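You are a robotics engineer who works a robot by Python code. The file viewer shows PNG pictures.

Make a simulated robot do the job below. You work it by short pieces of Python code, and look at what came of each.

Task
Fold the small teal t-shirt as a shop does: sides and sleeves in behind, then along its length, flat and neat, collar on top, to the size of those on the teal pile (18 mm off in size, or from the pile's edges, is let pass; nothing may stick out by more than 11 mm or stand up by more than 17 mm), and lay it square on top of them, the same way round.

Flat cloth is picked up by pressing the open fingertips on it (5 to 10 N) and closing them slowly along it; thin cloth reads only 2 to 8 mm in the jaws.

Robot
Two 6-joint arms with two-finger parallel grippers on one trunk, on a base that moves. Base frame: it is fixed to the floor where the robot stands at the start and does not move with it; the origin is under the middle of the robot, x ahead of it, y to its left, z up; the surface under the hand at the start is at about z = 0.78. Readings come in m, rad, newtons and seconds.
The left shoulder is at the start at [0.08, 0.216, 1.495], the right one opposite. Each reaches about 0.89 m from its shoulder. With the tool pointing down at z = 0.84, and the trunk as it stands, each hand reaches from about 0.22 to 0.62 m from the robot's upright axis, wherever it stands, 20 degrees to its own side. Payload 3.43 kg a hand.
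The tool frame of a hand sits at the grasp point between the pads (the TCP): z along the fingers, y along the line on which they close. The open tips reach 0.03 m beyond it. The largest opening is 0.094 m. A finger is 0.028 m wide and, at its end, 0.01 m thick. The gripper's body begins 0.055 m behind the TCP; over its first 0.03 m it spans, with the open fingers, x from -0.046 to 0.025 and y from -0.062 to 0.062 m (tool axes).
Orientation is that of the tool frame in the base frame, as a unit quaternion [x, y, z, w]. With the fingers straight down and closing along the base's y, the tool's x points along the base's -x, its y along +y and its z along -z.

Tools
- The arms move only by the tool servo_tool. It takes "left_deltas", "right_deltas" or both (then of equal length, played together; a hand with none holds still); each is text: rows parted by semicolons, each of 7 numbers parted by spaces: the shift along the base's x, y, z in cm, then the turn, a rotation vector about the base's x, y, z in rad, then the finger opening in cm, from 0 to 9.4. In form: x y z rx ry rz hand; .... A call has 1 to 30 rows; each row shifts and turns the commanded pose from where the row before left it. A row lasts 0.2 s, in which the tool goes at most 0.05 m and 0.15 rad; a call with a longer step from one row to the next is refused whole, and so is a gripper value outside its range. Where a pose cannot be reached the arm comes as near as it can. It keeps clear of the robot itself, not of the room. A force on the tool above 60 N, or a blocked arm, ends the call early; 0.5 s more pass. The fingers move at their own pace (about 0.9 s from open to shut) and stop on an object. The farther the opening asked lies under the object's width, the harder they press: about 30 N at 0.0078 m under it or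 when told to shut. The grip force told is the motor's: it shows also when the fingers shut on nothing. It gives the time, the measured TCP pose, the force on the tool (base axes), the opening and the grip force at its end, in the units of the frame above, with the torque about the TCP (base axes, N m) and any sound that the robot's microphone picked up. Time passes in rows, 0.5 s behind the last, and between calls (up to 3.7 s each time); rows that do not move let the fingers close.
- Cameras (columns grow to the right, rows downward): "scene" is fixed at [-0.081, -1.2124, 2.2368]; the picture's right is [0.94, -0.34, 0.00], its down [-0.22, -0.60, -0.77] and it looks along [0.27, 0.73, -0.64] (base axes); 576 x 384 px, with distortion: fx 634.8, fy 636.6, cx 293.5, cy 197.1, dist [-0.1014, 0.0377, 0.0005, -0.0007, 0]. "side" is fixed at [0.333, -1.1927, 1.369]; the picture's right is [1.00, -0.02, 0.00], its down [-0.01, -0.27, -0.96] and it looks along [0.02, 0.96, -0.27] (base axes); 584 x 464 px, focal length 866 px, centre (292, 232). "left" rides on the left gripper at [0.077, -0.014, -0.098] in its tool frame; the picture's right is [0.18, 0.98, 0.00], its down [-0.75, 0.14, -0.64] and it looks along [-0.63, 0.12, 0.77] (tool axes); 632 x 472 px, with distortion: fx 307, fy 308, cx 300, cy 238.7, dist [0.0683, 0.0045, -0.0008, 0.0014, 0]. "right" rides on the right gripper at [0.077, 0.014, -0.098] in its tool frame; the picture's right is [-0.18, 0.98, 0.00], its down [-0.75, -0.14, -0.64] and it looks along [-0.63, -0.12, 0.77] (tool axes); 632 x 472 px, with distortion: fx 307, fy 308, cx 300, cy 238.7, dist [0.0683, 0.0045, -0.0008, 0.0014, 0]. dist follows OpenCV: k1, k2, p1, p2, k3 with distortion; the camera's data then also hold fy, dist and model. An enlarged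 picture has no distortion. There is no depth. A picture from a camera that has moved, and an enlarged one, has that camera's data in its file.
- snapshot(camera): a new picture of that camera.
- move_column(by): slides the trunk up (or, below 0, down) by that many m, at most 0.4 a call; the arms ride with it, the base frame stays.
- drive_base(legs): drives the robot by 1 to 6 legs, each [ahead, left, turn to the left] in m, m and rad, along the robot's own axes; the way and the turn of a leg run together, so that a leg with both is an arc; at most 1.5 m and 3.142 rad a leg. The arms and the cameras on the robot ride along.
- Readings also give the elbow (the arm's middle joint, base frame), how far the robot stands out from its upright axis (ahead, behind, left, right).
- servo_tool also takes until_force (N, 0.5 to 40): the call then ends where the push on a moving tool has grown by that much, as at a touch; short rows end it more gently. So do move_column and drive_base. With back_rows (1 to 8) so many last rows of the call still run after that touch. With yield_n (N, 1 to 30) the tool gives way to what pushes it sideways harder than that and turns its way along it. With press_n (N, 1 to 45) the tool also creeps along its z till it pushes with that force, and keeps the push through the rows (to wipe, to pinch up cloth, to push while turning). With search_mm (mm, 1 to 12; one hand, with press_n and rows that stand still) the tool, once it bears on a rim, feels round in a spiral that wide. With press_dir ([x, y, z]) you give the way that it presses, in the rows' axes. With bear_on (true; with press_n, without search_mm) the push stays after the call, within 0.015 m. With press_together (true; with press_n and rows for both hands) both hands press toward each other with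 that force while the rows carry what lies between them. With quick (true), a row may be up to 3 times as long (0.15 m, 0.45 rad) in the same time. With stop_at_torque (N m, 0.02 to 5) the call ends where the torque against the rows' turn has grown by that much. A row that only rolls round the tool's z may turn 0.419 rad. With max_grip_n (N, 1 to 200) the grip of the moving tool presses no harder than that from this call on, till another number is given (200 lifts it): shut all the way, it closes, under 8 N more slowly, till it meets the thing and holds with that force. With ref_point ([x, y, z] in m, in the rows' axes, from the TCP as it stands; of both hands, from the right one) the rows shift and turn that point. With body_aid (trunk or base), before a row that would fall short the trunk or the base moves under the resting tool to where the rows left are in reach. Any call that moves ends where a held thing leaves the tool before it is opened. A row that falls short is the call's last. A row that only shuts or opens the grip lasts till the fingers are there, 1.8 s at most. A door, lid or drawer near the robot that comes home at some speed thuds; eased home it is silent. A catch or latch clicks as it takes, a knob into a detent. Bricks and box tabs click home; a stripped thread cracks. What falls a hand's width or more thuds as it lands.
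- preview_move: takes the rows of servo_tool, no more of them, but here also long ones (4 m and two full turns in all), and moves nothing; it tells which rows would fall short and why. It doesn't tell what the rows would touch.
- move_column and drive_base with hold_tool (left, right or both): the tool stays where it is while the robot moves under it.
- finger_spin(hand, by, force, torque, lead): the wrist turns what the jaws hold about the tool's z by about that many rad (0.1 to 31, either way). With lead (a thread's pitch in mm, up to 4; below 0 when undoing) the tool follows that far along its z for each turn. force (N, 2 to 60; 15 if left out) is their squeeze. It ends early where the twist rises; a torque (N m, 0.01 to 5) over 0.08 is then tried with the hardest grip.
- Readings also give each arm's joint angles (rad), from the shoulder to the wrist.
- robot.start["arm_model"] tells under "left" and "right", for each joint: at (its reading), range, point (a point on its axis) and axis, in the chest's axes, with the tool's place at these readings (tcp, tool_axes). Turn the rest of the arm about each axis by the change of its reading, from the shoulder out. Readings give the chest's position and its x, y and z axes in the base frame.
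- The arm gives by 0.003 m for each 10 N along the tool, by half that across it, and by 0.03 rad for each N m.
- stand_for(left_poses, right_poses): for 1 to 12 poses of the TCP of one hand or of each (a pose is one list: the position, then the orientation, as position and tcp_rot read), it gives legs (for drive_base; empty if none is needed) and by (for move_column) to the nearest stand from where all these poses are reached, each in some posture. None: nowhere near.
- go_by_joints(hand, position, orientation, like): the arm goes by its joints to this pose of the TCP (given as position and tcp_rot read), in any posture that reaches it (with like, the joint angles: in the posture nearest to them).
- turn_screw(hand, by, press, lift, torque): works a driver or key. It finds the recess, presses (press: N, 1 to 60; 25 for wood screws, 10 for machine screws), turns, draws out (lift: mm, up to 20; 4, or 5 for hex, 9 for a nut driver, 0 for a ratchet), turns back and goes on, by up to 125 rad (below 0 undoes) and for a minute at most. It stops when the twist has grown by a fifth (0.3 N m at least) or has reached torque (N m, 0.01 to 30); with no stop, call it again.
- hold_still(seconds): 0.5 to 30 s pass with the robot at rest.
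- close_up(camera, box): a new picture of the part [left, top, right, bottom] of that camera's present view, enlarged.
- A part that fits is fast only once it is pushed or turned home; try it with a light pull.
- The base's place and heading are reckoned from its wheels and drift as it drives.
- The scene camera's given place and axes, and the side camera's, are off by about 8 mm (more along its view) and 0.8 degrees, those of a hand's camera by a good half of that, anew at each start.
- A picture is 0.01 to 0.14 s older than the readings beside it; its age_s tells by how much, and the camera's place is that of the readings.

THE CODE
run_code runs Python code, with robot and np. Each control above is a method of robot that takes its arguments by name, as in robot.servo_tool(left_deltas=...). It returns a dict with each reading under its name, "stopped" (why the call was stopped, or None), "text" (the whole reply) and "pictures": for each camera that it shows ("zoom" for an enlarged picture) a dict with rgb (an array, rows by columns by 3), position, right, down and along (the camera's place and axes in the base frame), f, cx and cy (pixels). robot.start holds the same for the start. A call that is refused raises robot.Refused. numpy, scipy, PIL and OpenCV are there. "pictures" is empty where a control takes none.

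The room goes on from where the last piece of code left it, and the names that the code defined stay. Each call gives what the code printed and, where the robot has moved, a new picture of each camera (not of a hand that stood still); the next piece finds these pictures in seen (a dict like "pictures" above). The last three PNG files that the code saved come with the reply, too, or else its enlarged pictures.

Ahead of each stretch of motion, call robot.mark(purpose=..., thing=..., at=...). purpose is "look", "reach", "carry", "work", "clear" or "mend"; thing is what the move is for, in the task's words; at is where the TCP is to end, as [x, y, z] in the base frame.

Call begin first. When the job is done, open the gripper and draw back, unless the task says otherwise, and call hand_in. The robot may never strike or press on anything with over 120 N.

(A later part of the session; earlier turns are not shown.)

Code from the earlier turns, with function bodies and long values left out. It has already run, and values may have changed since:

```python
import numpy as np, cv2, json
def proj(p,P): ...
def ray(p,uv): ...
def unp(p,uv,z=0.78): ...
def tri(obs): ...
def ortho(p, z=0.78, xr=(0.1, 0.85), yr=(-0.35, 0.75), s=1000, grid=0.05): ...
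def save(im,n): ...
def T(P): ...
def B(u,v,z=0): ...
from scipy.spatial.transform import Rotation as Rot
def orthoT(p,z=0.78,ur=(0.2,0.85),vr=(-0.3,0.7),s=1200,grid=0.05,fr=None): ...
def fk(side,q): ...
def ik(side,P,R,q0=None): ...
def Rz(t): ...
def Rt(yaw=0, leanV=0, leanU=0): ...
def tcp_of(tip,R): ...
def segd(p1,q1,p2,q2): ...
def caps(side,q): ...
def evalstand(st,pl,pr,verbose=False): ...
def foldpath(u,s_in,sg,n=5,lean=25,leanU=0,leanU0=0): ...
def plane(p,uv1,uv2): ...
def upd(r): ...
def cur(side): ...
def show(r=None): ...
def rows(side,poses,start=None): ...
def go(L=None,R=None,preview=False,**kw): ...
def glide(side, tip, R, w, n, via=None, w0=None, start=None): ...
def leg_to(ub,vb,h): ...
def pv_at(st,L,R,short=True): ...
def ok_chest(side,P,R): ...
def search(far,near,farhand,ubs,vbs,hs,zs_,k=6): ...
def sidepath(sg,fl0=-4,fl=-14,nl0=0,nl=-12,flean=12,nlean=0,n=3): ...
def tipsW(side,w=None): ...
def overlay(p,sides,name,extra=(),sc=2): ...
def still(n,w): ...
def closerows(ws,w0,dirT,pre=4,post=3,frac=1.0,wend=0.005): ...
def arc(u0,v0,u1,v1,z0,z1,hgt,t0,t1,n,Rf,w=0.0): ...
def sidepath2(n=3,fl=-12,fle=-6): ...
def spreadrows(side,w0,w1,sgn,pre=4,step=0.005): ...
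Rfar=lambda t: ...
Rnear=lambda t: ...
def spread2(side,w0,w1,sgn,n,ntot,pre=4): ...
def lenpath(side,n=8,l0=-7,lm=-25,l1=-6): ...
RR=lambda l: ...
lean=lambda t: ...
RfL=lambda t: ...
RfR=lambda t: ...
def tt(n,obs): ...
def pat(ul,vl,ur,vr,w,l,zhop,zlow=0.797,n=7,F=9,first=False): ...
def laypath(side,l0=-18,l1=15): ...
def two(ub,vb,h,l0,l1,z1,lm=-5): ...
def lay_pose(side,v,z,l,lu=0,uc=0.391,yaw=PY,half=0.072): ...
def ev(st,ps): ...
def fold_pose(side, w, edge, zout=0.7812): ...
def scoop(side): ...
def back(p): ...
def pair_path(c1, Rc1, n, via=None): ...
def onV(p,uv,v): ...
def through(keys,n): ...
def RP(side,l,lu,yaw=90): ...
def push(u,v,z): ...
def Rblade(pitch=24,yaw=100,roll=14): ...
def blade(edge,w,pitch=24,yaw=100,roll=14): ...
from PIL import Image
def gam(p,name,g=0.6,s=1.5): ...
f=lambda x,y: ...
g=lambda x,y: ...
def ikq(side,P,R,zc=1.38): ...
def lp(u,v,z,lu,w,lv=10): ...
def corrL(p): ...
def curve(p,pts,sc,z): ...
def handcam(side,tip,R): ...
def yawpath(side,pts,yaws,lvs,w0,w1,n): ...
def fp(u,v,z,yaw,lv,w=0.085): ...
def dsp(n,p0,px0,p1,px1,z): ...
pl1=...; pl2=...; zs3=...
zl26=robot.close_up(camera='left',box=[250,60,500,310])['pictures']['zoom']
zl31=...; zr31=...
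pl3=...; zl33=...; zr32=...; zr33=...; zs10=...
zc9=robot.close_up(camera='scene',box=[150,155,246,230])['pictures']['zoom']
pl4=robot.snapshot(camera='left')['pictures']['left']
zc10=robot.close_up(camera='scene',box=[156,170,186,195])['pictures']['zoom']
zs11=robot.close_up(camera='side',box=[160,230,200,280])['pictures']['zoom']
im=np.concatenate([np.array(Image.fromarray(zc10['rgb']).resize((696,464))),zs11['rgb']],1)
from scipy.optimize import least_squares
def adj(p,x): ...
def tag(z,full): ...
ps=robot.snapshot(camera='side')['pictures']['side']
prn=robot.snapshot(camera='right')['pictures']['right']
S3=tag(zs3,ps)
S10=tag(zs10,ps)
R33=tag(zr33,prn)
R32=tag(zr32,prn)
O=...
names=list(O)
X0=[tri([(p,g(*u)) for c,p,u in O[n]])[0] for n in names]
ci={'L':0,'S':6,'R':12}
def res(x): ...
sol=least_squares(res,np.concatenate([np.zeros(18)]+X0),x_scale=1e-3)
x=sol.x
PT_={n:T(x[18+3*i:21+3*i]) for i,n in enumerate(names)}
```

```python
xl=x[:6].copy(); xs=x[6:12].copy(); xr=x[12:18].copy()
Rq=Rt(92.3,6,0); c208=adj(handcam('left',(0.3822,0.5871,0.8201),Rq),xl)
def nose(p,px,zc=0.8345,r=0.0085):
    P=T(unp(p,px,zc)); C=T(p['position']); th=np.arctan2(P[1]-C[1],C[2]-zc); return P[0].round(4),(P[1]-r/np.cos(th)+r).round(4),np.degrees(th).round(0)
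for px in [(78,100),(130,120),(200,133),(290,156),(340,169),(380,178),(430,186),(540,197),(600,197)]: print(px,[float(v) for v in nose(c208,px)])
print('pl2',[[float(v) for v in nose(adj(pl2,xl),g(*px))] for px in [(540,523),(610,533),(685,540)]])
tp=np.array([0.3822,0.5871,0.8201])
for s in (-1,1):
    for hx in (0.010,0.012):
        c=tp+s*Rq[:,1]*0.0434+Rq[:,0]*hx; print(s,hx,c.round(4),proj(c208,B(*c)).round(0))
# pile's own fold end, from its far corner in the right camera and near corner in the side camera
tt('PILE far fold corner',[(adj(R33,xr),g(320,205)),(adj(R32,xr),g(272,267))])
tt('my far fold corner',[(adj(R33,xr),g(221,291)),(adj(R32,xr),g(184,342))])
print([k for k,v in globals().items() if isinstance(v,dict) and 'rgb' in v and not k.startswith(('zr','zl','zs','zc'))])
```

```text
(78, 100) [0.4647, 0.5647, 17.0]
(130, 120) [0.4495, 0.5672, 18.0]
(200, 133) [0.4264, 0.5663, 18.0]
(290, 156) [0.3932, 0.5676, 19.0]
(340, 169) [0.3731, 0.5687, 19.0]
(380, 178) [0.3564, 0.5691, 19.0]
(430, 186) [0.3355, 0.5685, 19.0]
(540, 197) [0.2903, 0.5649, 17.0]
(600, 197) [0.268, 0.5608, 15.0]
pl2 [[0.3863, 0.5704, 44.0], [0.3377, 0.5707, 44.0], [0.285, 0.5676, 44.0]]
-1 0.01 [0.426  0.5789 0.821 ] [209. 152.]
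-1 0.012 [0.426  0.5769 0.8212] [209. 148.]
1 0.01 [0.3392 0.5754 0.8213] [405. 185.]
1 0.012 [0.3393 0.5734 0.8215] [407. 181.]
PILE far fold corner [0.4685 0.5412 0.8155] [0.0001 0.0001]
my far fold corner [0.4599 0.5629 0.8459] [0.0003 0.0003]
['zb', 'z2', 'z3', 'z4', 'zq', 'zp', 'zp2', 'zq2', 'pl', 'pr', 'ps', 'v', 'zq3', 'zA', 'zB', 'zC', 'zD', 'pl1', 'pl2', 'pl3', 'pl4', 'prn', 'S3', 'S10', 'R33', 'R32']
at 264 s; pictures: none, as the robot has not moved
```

```python
tt('back neck',[(adj(R33,xr),g(1012,430)),(adj(S10,xs),g(670,568))])
print([T(unp(adj(R33,xr),g(*px),0.828)).round(4).tolist() for px in [(985,320),(1012,430),(1050,510),(1095,575)]])
print([T(unp(adj(pl4,xl),g(*px),0.828)).round(4).tolist() for px in [(545,463),(590,467)]])
for zc_ in (1.50,1.44,1.38):
    for yw,rl in [(90,0),(94,-4),(96,-8)]:
        print(zc_,yw,rl,ikq('right',*blade((0.386,0.307,0.814),0.03,25,yw,rl),zc_),ikq('right',*blade((0.386,0.35,0.834),0.04,25,yw,rl),zc_)[0][6])
    print('  left',ikq('left',*lp(0.385,0.375,0.832,0,0,0)[:2],zc_),ikq('left',*lp(0.376,0.543,0.838,0,0,-5)[:2],zc_))
```

```text
back neck [0.3899 0.323  0.8254] [0.0004 0.0004]
[[0.4201, 0.318, 0.828], [0.391, 0.3214, 0.828], [0.3678, 0.3187, 0.828], [0.348, 0.3121, 0.828]]
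[[0.3909, 0.3227, 0.828], [0.4201, 0.3232, 0.828]]
1.5 90 0 (array([-0.41, -0.1 ,  0.  ,  1.22,  1.16, -0.54, -3.  ]), 0.0351) -3.0
1.5 94 -4 (array([-0.36, -0.07,  0.  ,  1.2 ,  1.18, -0.64, -3.  ]), 0.0352) -3.0
1.5 96 -8 (array([-0.33, -0.05,  0.  ,  1.16,  1.21, -0.7 , -3.  ]), 0.0324) -3.0
  left (array([-0.27,  0.16,  0.  ,  1.27,  0.  , -1.43, -1.83]), 0.0) (array([ 0.06,  0.33,  0.  ,  1.05, -0.07, -1.33, -2.14]), 0.0)
1.44 90 0 (array([-0.36, -0.16,  0.  ,  1.41,  1.17, -0.64, -3.  ]), 0.013) -3.0
1.44 94 -4 (array([-0.31, -0.13,  0.  ,  1.38,  1.2 , -0.74, -3.  ]), 0.0123) -3.0
1.44 96 -8 (array([-0.29, -0.11,  0.  ,  1.35,  1.23, -0.8 , -3.  ]), 0.0088) -2.95
  left (array([-0.27,  0.13,  0.  ,  1.5 ,  0.  , -1.63, -1.83]), 0.0) (array([ 0.06,  0.29,  0.  ,  1.3 , -0.07, -1.54, -2.15]), 0.0)
1.38 90 0 (array([-0.33, -0.21,  0.  ,  1.61,  1.1 , -0.72, -2.9 ]), 0.0) -2.71
1.38 94 -4 (array([-0.29, -0.18,  0.  ,  1.58,  1.13, -0.82, -2.89]), 0.0) -2.73
1.38 96 -8 (array([-0.27, -0.17,  0.  ,  1.57,  1.14, -0.87, -2.85]), 0.0) -2.7
  left (array([-0.27,  0.14,  0.  ,  1.68,  0.  , -1.81, -1.83]), 0.0) (array([ 0.06,  0.29,  0.  ,  1.49, -0.07, -1.73, -2.17]), 0.0)
at 264 s; pictures: none, as the robot has not moved
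```

```python
PT3,YW3,RL3=25,91.5,0
stop=blade((0.374,0.3060,0.8145),0.036,PT3,YW3,RL3)
robot.mark(purpose='mend',thing='small teal t-shirt',at=list(B(*stop[0])))
r=upd(robot.move_column(by=-0.12))
n=12
pre=blade((0.374,0.296,0.8145),0.036,PT3,YW3,RL3)
PR=glide('right',pre[0]+0.03*pre[1][:,2],pre[1],0.036,n,via=[(0.42,0.20,0.875),(0.375,0.26,0.835)])+[blade((0.374,v_,0.8145),0.036,PT3,YW3,RL3)+(0.036,) for v_ in (0.302,0.306)]
PL=glide('left',(0.382,0.392,0.852),Rt(-90,0,0),0.016,n+2,via=[(0.383,0.44,0.893),(0.382,0.395,0.875)])
r=go(PL,PR,preview=True)
if 'every row' in r['text']:
    r=go(PL,PR)
    zr40=robot.close_up(camera='right',box=[160,0,440,280])['pictures']['zoom']; gam(zr40,'a.png',0.55)
```

```text
every row is in reach
stopped: None
left tip [0.3814 0.3917 0.8509] z [ 0.003  0.002 -1.   ] y [ 1.    -0.004  0.003] F [0.7 1.2 1.5] w 0.016 g 0.1
right tip [0.3741 0.3129 0.8307] z [-0.023  0.905 -0.424] y [ 0.016 -0.424 -0.906] F [ 1.2 -3.7 -1.1] w 0.0356 g 0.0
base [0.0181, 0.0496, 0.852] chest [0.019, 0.0535, 1.3805] t 269.5
a.png (948, 708)
at 270 s; pictures: scene, right, left, side, a.png
```

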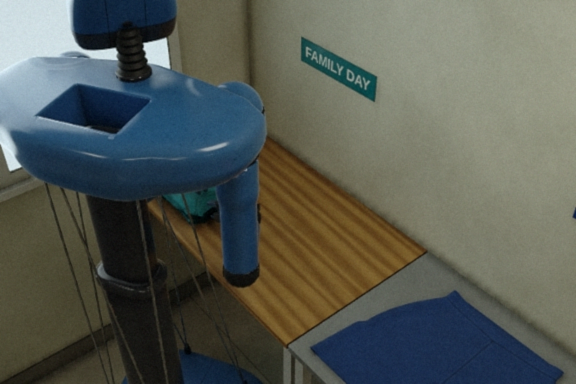

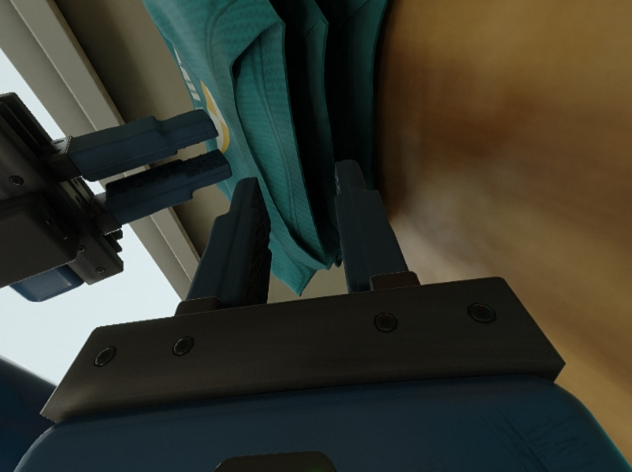

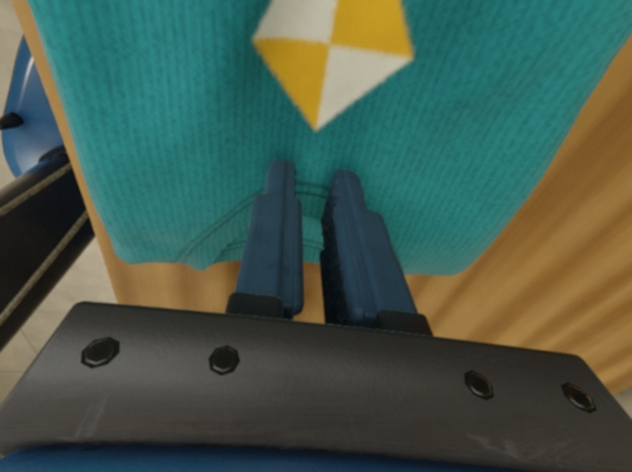

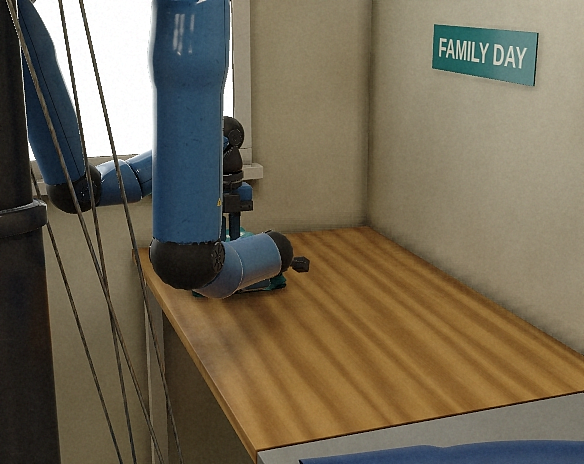

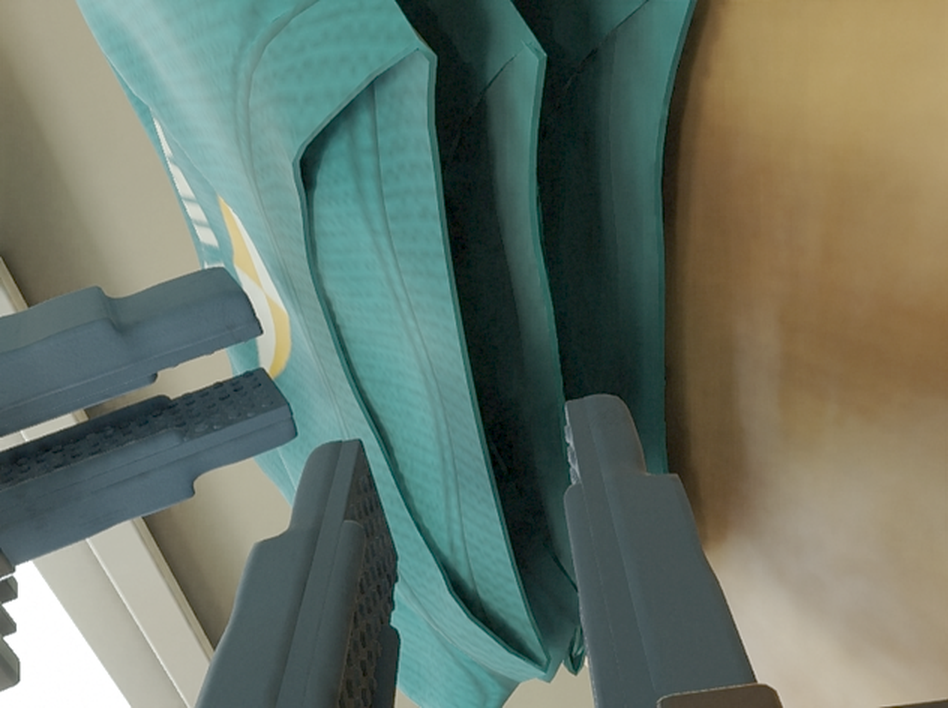

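```python
Z=adj(tag(zr40,robot.snapshot(camera='right')['pictures']['right']),xr)
print('pile far tip',T(unp(Z,f(545,55),0.8107)).round(4),'my far tip',T(unp(Z,f(436,57),0.8263)).round(4),'my near tip',T(unp(Z,f(551,682),0.8278)).round(4))
robot.mark(purpose='mend',thing='small teal t-shirt',at=list(B(0.382,0.374,0.86)))
R0=Rt(-90,0,0)
r=go([(tcp_of((0.382,0.392,z),R0),R0,0.016) for z in (0.844,0.838,0.833,0.830)],None,until_force=5)
z0=(cur('left')[0]+0.03*cur('left')[1][:,2])[2]
rows_=[(tcp_of((0.382,0.392,z0),R0),R0,0.016)]*2+[(tcp_of((0.382,0.392-0.003*i,z0),R0),R0,0.016) for i in range(1,7)]
r=go(rows_,None,press_n=5); print(r['text'][:160])
zr41=robot.close_up(camera='right',box=[160,0,440,280])['pictures']['zoom']; gam(zr41,'a.png',0.55)
```

```text
pile far tip [0.4394 0.3089 0.8107] my far tip [0.4424 0.3107 0.8263] my near tip [0.3243 0.3034 0.8278]
stopped: None
left tip [0.3821 0.3925 0.8318] z [-0.002 -0.004 -1.   ] y [ 1.    -0.004 -0.002] F [-0.2  1.5  3.9] w 0.016 g 0.5
right tip [0.3739 0.3129 0.8307] z [-0.023  0.905 -0.424] y [ 0.016 -0.424 -0.906] F [ 1.1 -3.7 -1.1] w 0.0356 g 0.6
base [0.0181, 0.0496, 0.853] chest [0.0187, 0.0532, 1.3806] t 270.8
stopped: None
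left tip [0.383  0.3749 0.8306] z [ 0.001  0.006 -1.   ] y [1.    0.006 0.001] F [0.6 1.5 4. ] w 0.016 g 0.1
right tip [0.374  0.3129 0.8307] z [-0.023  0.905 -0.424] y [ 0.016 -0.424 -0.906] F [ 1.2 -3.7 -1.1] w 0.0356 g 0.4
base [0.0181, 0.0496, 0.852] chest [0.0188, 0.0534, 1.3805] t 272.8
clock: 272.8
left_position: [0.2435, 0.4773, 0.8606]
left_tcp_rot: [0.581, 0.814, 0.002, -0.002]
left_ft_force: [0.1, 1.6, 4.0]
left_wrist_torque: [-0.01, 0.19,
a.png (948, 708)
at 273 s; pictures: scene, left, side, a.png
```

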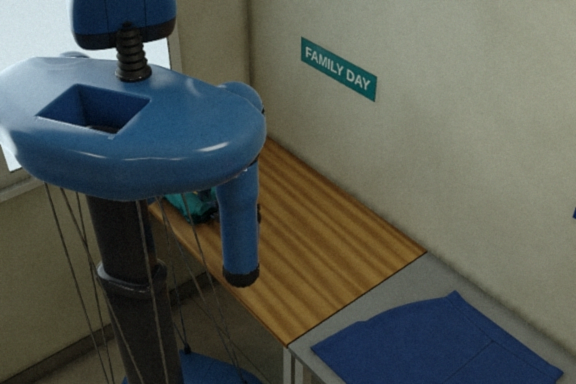

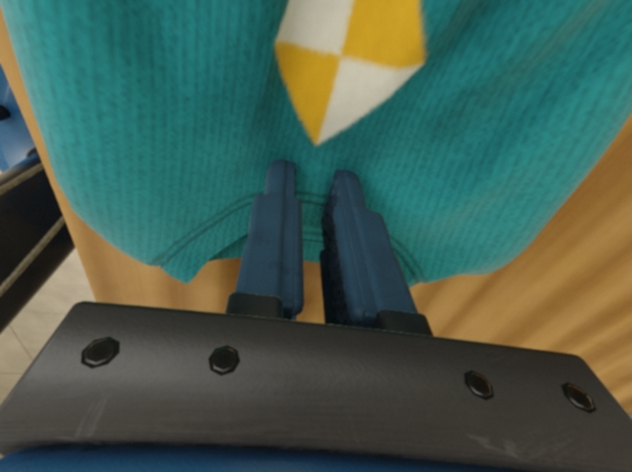

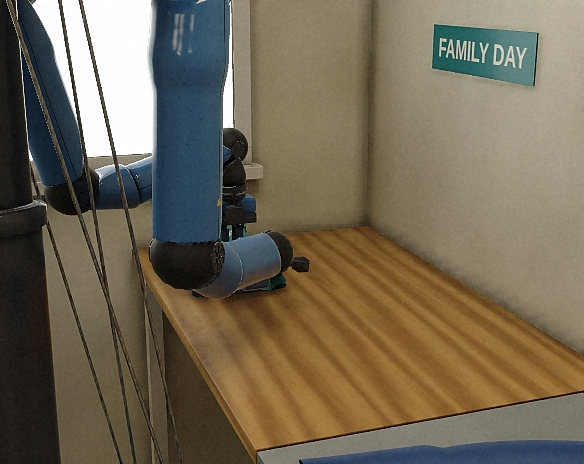

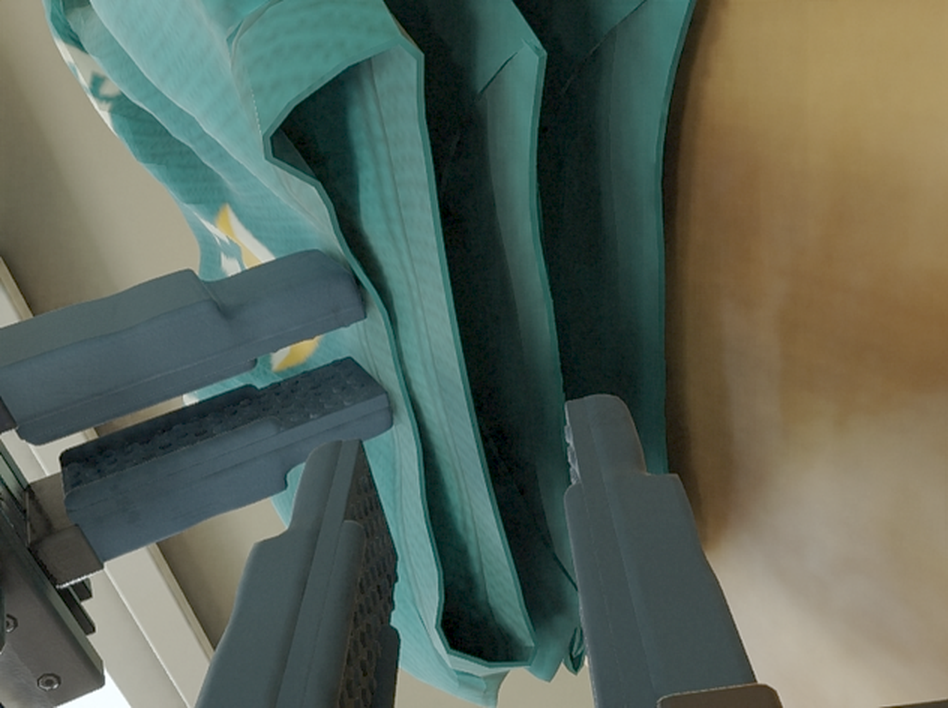

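```python
zc=robot.close_up(camera='scene',box=[150,165,246,235])['pictures']['zoom']
z0=(cur('left')[0]+0.03*cur('left')[1][:,2])[2]
robot.mark(purpose='mend',thing='small teal t-shirt',at=list(B(0.382,0.393,0.86)))
rows_=[(tcp_of((0.3825,0.375+0.003*i,z0),R0),R0,0.016) for i in range(1,7)]
r=go(rows_,None,press_n=5)
zr42=robot.close_up(camera='right',box=[160,0,440,280])['pictures']['zoom']; gam(zr42,'a.png',0.55)
```

```text
stopped: None
left tip [0.3817 0.3901 0.8298] z [-0.004 -0.005 -1.   ] y [ 1.    -0.005 -0.004] F [-0.8 -3.7  6.6] w 0.016 g 0.1
right tip [0.374  0.3127 0.8308] z [-0.023  0.906 -0.423] y [ 0.016 -0.423 -0.906] F [ 1.1 -3.2 -1.1] w 0.0356 g 0.0
base [0.0181, 0.0496, 0.852] chest [0.019, 0.0528, 1.3805] t 275.1
a.png (948, 708)
at 275 s; pictures: scene, left, side, a.png
```

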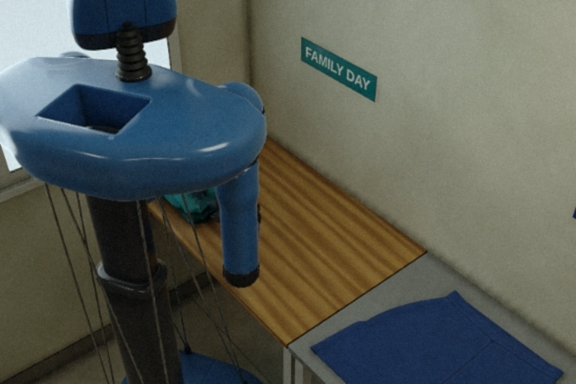

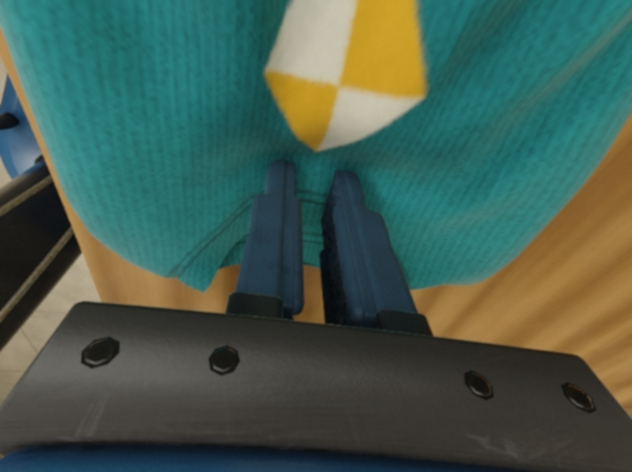

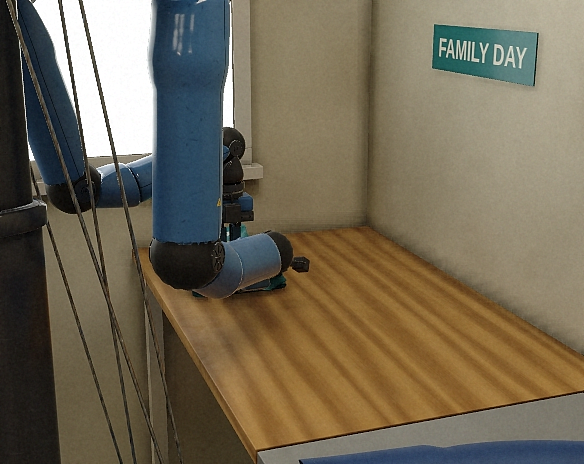

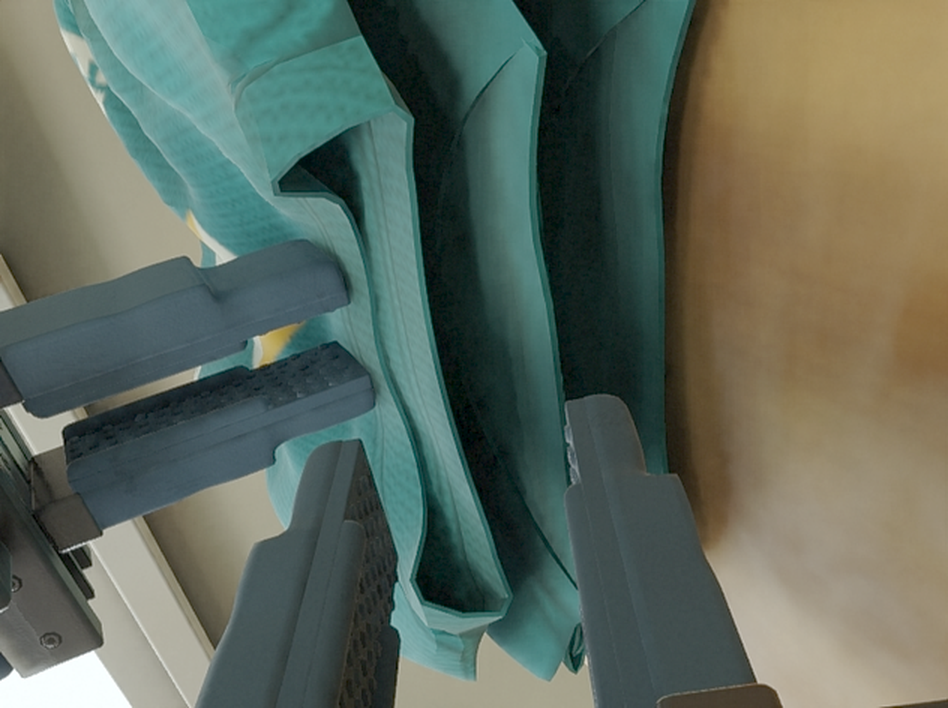

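```python
zc=robot.close_up(camera='scene',box=[150,165,246,235])['pictures']['zoom']; gam(zc,'a.png',0.6,1.5)
zs=robot.close_up(camera='side',box=[190,200,310,310])['pictures']['zoom']; gam(zs,'b.png',0.65,1.5)
zr43=robot.close_up(camera='right',box=[90,0,390,200])['pictures']['zoom']; gam(zr43,'c.png',0.6,1.5)
Z=adj(tag(zr42,robot.snapshot(camera='right')['pictures']['right']),xr)
print('pile far tip',T(unp(Z,f(545,55),0.8107)).round(4))
for z in (0.827,0.832): print('my far tip',T(unp(Z,f(411,120),z)).round(4),'my near tip',T(unp(Z,f(506,615),z)).round(4),'back neck',T(unp(Z,f(435,370),z)).round(4))
```

```text
a.png (864, 576)
b.png (876, 696)
c.png (948, 708)
pile far tip [0.4391 0.3089 0.8107]
my far tip [0.4335 0.3238 0.827 ] my near tip [0.3264 0.3264 0.827 ] back neck [0.3862 0.3393 0.827 ]
my far tip [0.436 0.31  0.832] my near tip [0.3398 0.3123 0.832 ] back neck [0.3935 0.3238 0.832 ]
at 275 s; pictures: a.png, b.png, c.png
```

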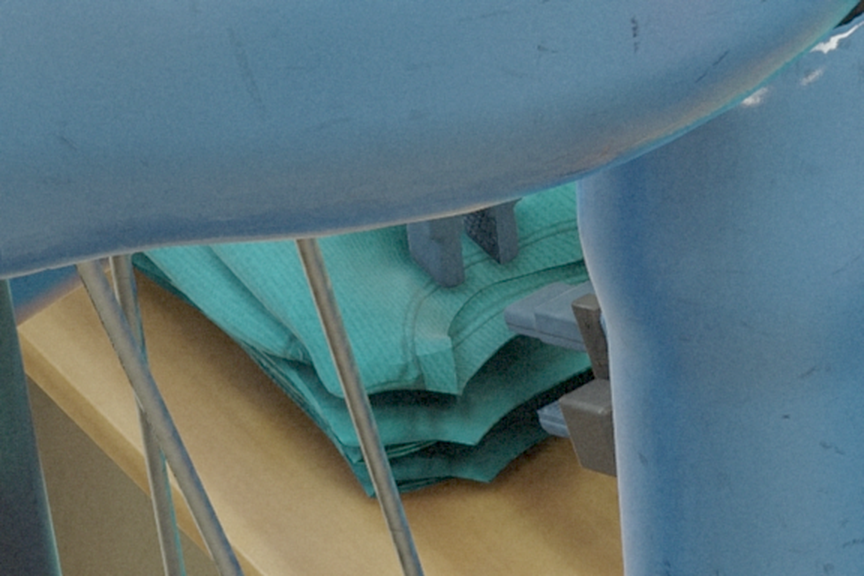

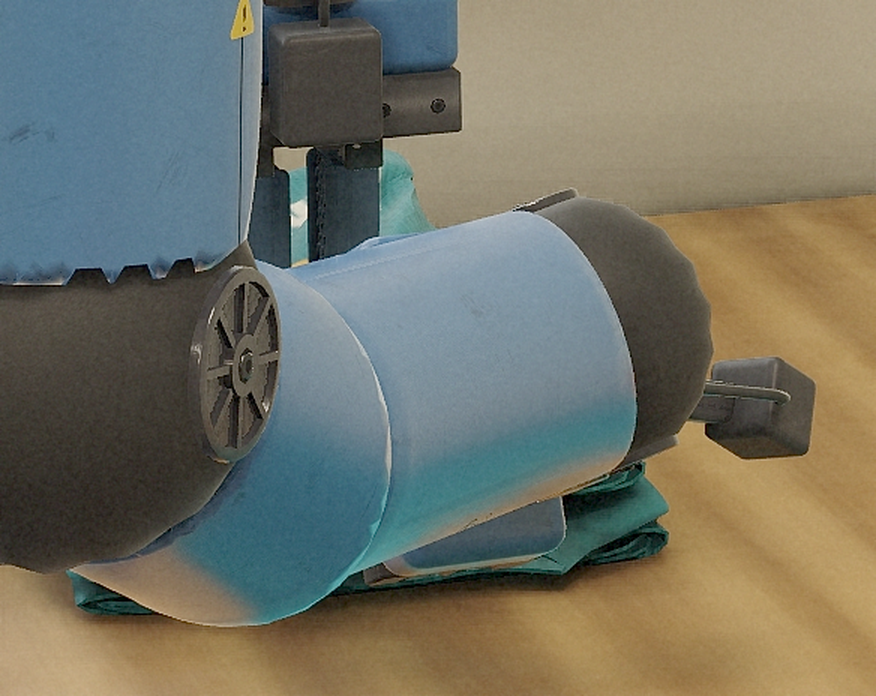

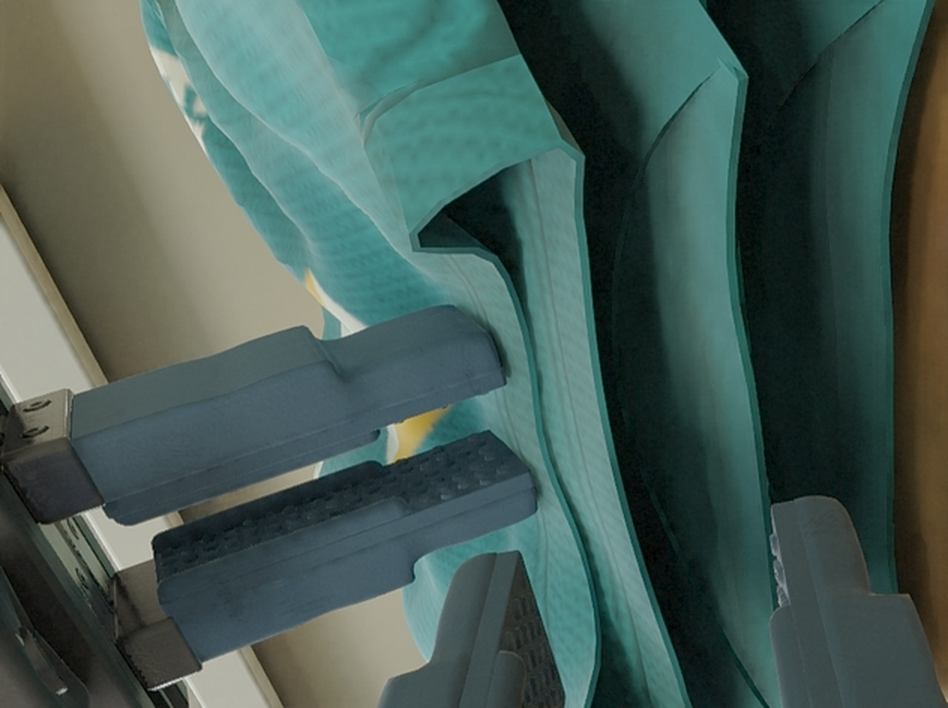

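```python
PL=glide('left',(0.380,0.495,0.895),Rt(-90,0,-2),0.03,8,via=[(0.382,0.392,0.88),(0.381,0.42,0.897)])
robot.mark(purpose='mend',thing='small teal t-shirt',at=list(B(*PL[-1][0])))
r=go(PL,None)
zr44=robot.close_up(camera='right',box=[160,0,440,280])['pictures']['zoom']; gam(zr44,'a.png',0.55)
pl5=robot.snapshot(camera='left')['pictures']['left']; gam(pl5,'b.png',0.7,2)
zc=robot.close_up(camera='scene',box=[150,165,246,235])['pictures']['zoom']; gam(zc,'c.png',0.6,1.5)
```

```text
stopped: None
left tip [0.3796 0.4966 0.8936] z [ 0.032  0.001 -1.   ] y [0.999 0.006 0.032] F [-0.2  1.1 -0.9] w 0.03 g 0.0
right tip [0.3742 0.313  0.8306] z [-0.023  0.905 -0.424] y [ 0.016 -0.424 -0.906] F [ 1.5 -3.1 -0.5] w 0.0356 g 0.0
base [0.0181, 0.0496, 0.852] chest [0.019, 0.0538, 1.3805] t 277.2
a.png (948, 708)
b.png (1264, 944)
c.png (864, 576)
at 277 s; pictures: scene, left, side, a.png, b.png, c.png
```

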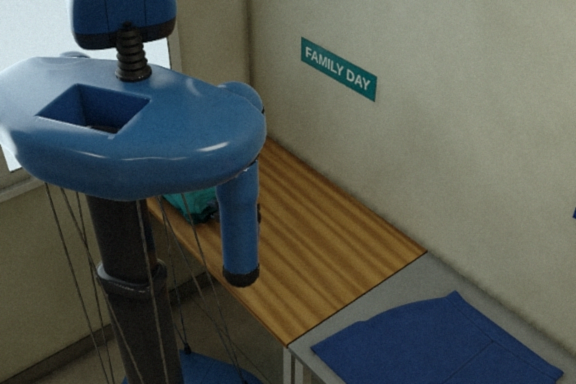

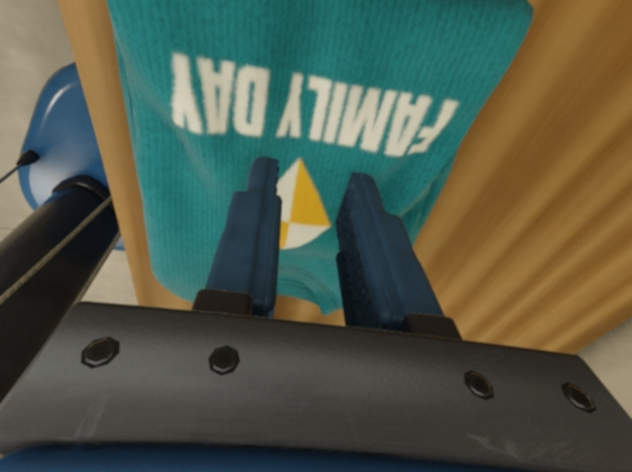

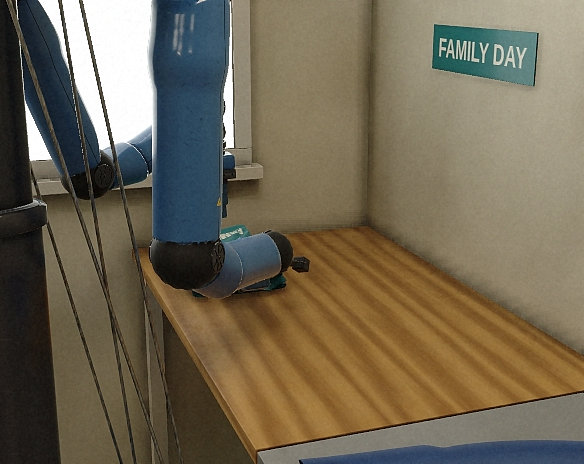

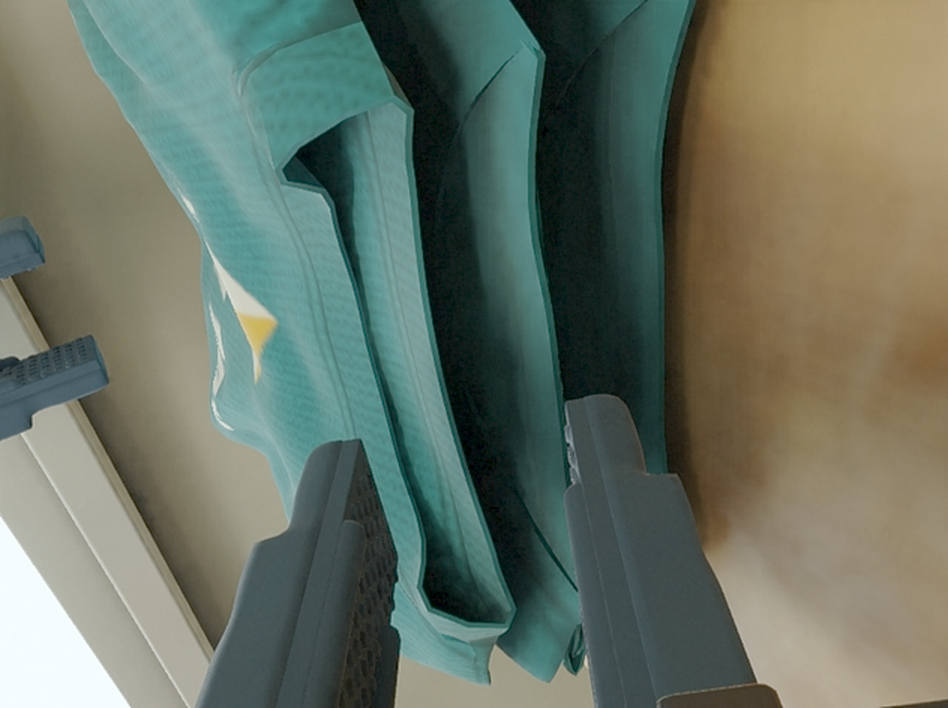

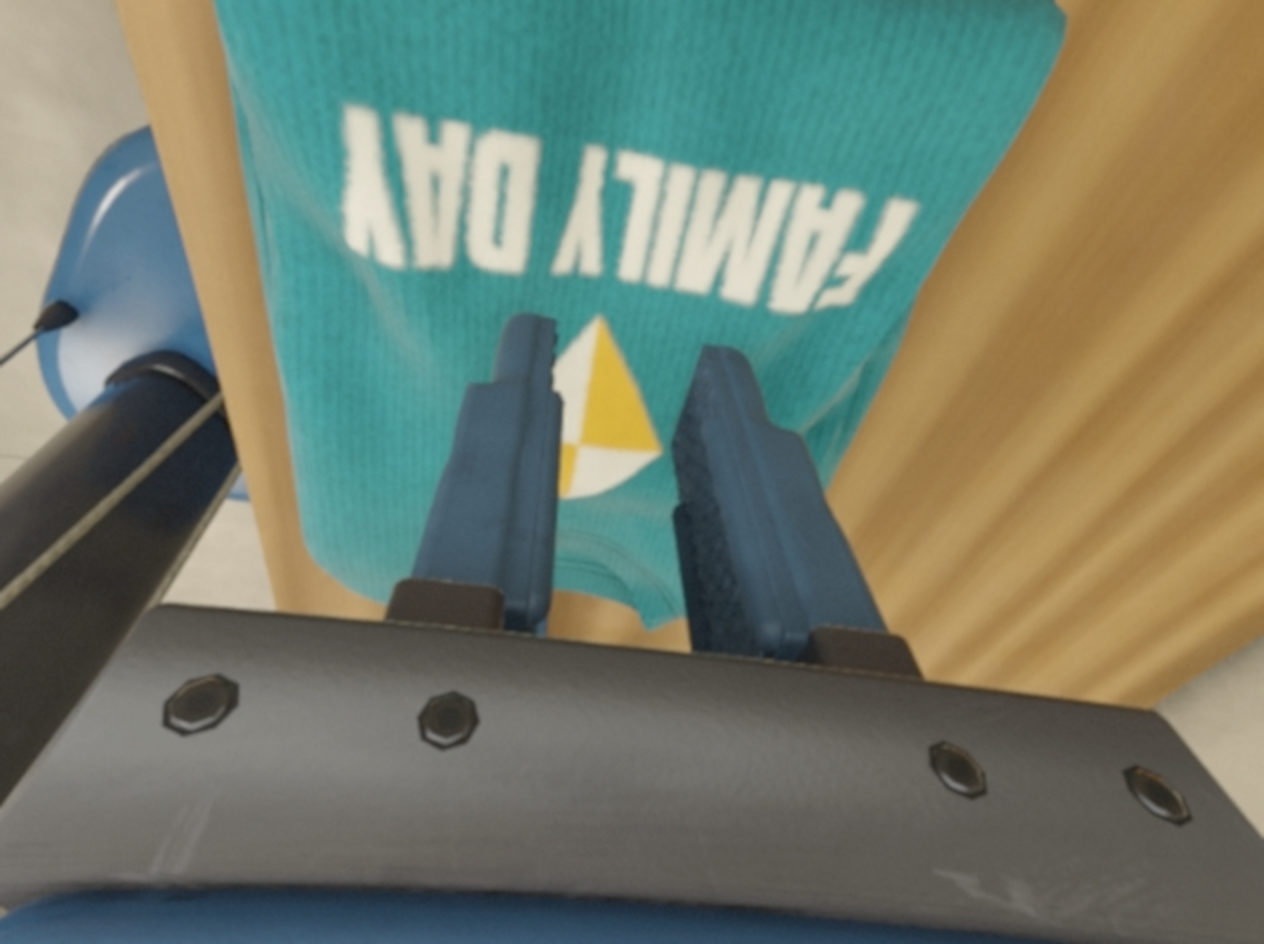

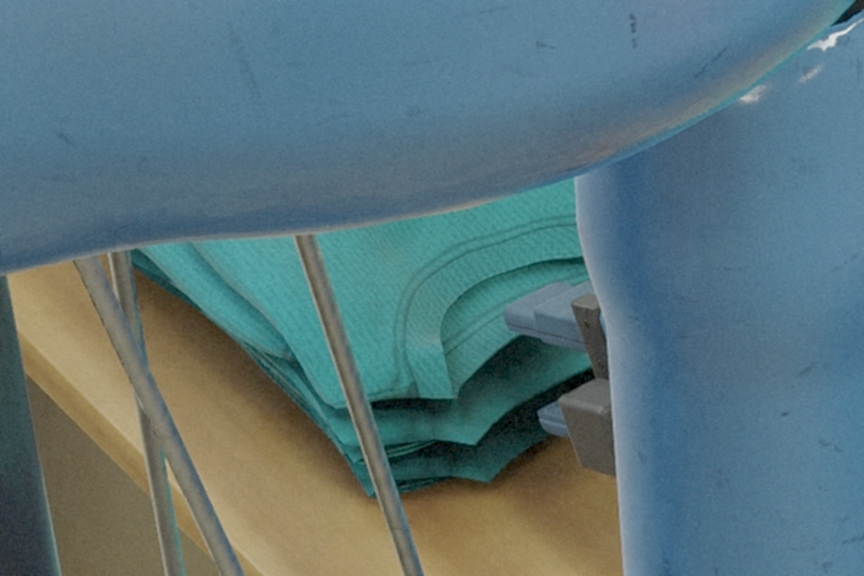

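```python
PR=glide('right',(0.47,0.19,0.90),Rt(172,-35,0),0.05,8,via=[(0.376,0.26,0.84),(0.42,0.21,0.885)])
robot.mark(purpose='look',thing='small teal t-shirt',at=list(B(*(PR[-1][0]+np.array([0,0,0.11])))))
r=go(None,PR,preview=True)
if 'every row' in r['text']:
    r=go(None,PR)
    prA=robot.snapshot(camera='right')['pictures']['right']
    zr45=tag(robot.close_up(camera='right',box=[60,60,340,320])['pictures']['zoom'],prA); gam(zr45,'a.png',0.6,2)
    r=upd(robot.move_column(by=0.11))
    pl6=robot.snapshot(camera='left')['pictures']['left']; gam(pl6,'b.png',0.7,2)
    zs12=tag(robot.close_up(camera='side',box=[155,210,305,310])['pictures']['zoom'],ps); gam(zs12,'c.png',0.7,2)
```

```text
every row is in reach
stopped: None
left tip [0.3799 0.4965 0.893 ] z [ 0.03   0.002 -1.   ] y [1.    0.006 0.03 ] F [-0.8  0.5 -1.4] w 0.03 g 0.0
right tip [0.4705 0.1899 0.9003] z [-0.004  0.577 -0.817] y [-0.143 -0.809 -0.571] F [ 1.  -2.2 -1.3] w 0.0496 g 0.1
base [0.0181, 0.0496, 0.852] chest [0.0193, 0.0539, 1.3805] t 279.2
a.png (1264, 944)
b.png (1264, 944)
c.png (1168, 928)
at 281 s; pictures: scene, right, left, side, a.png, b.png, c.png
```

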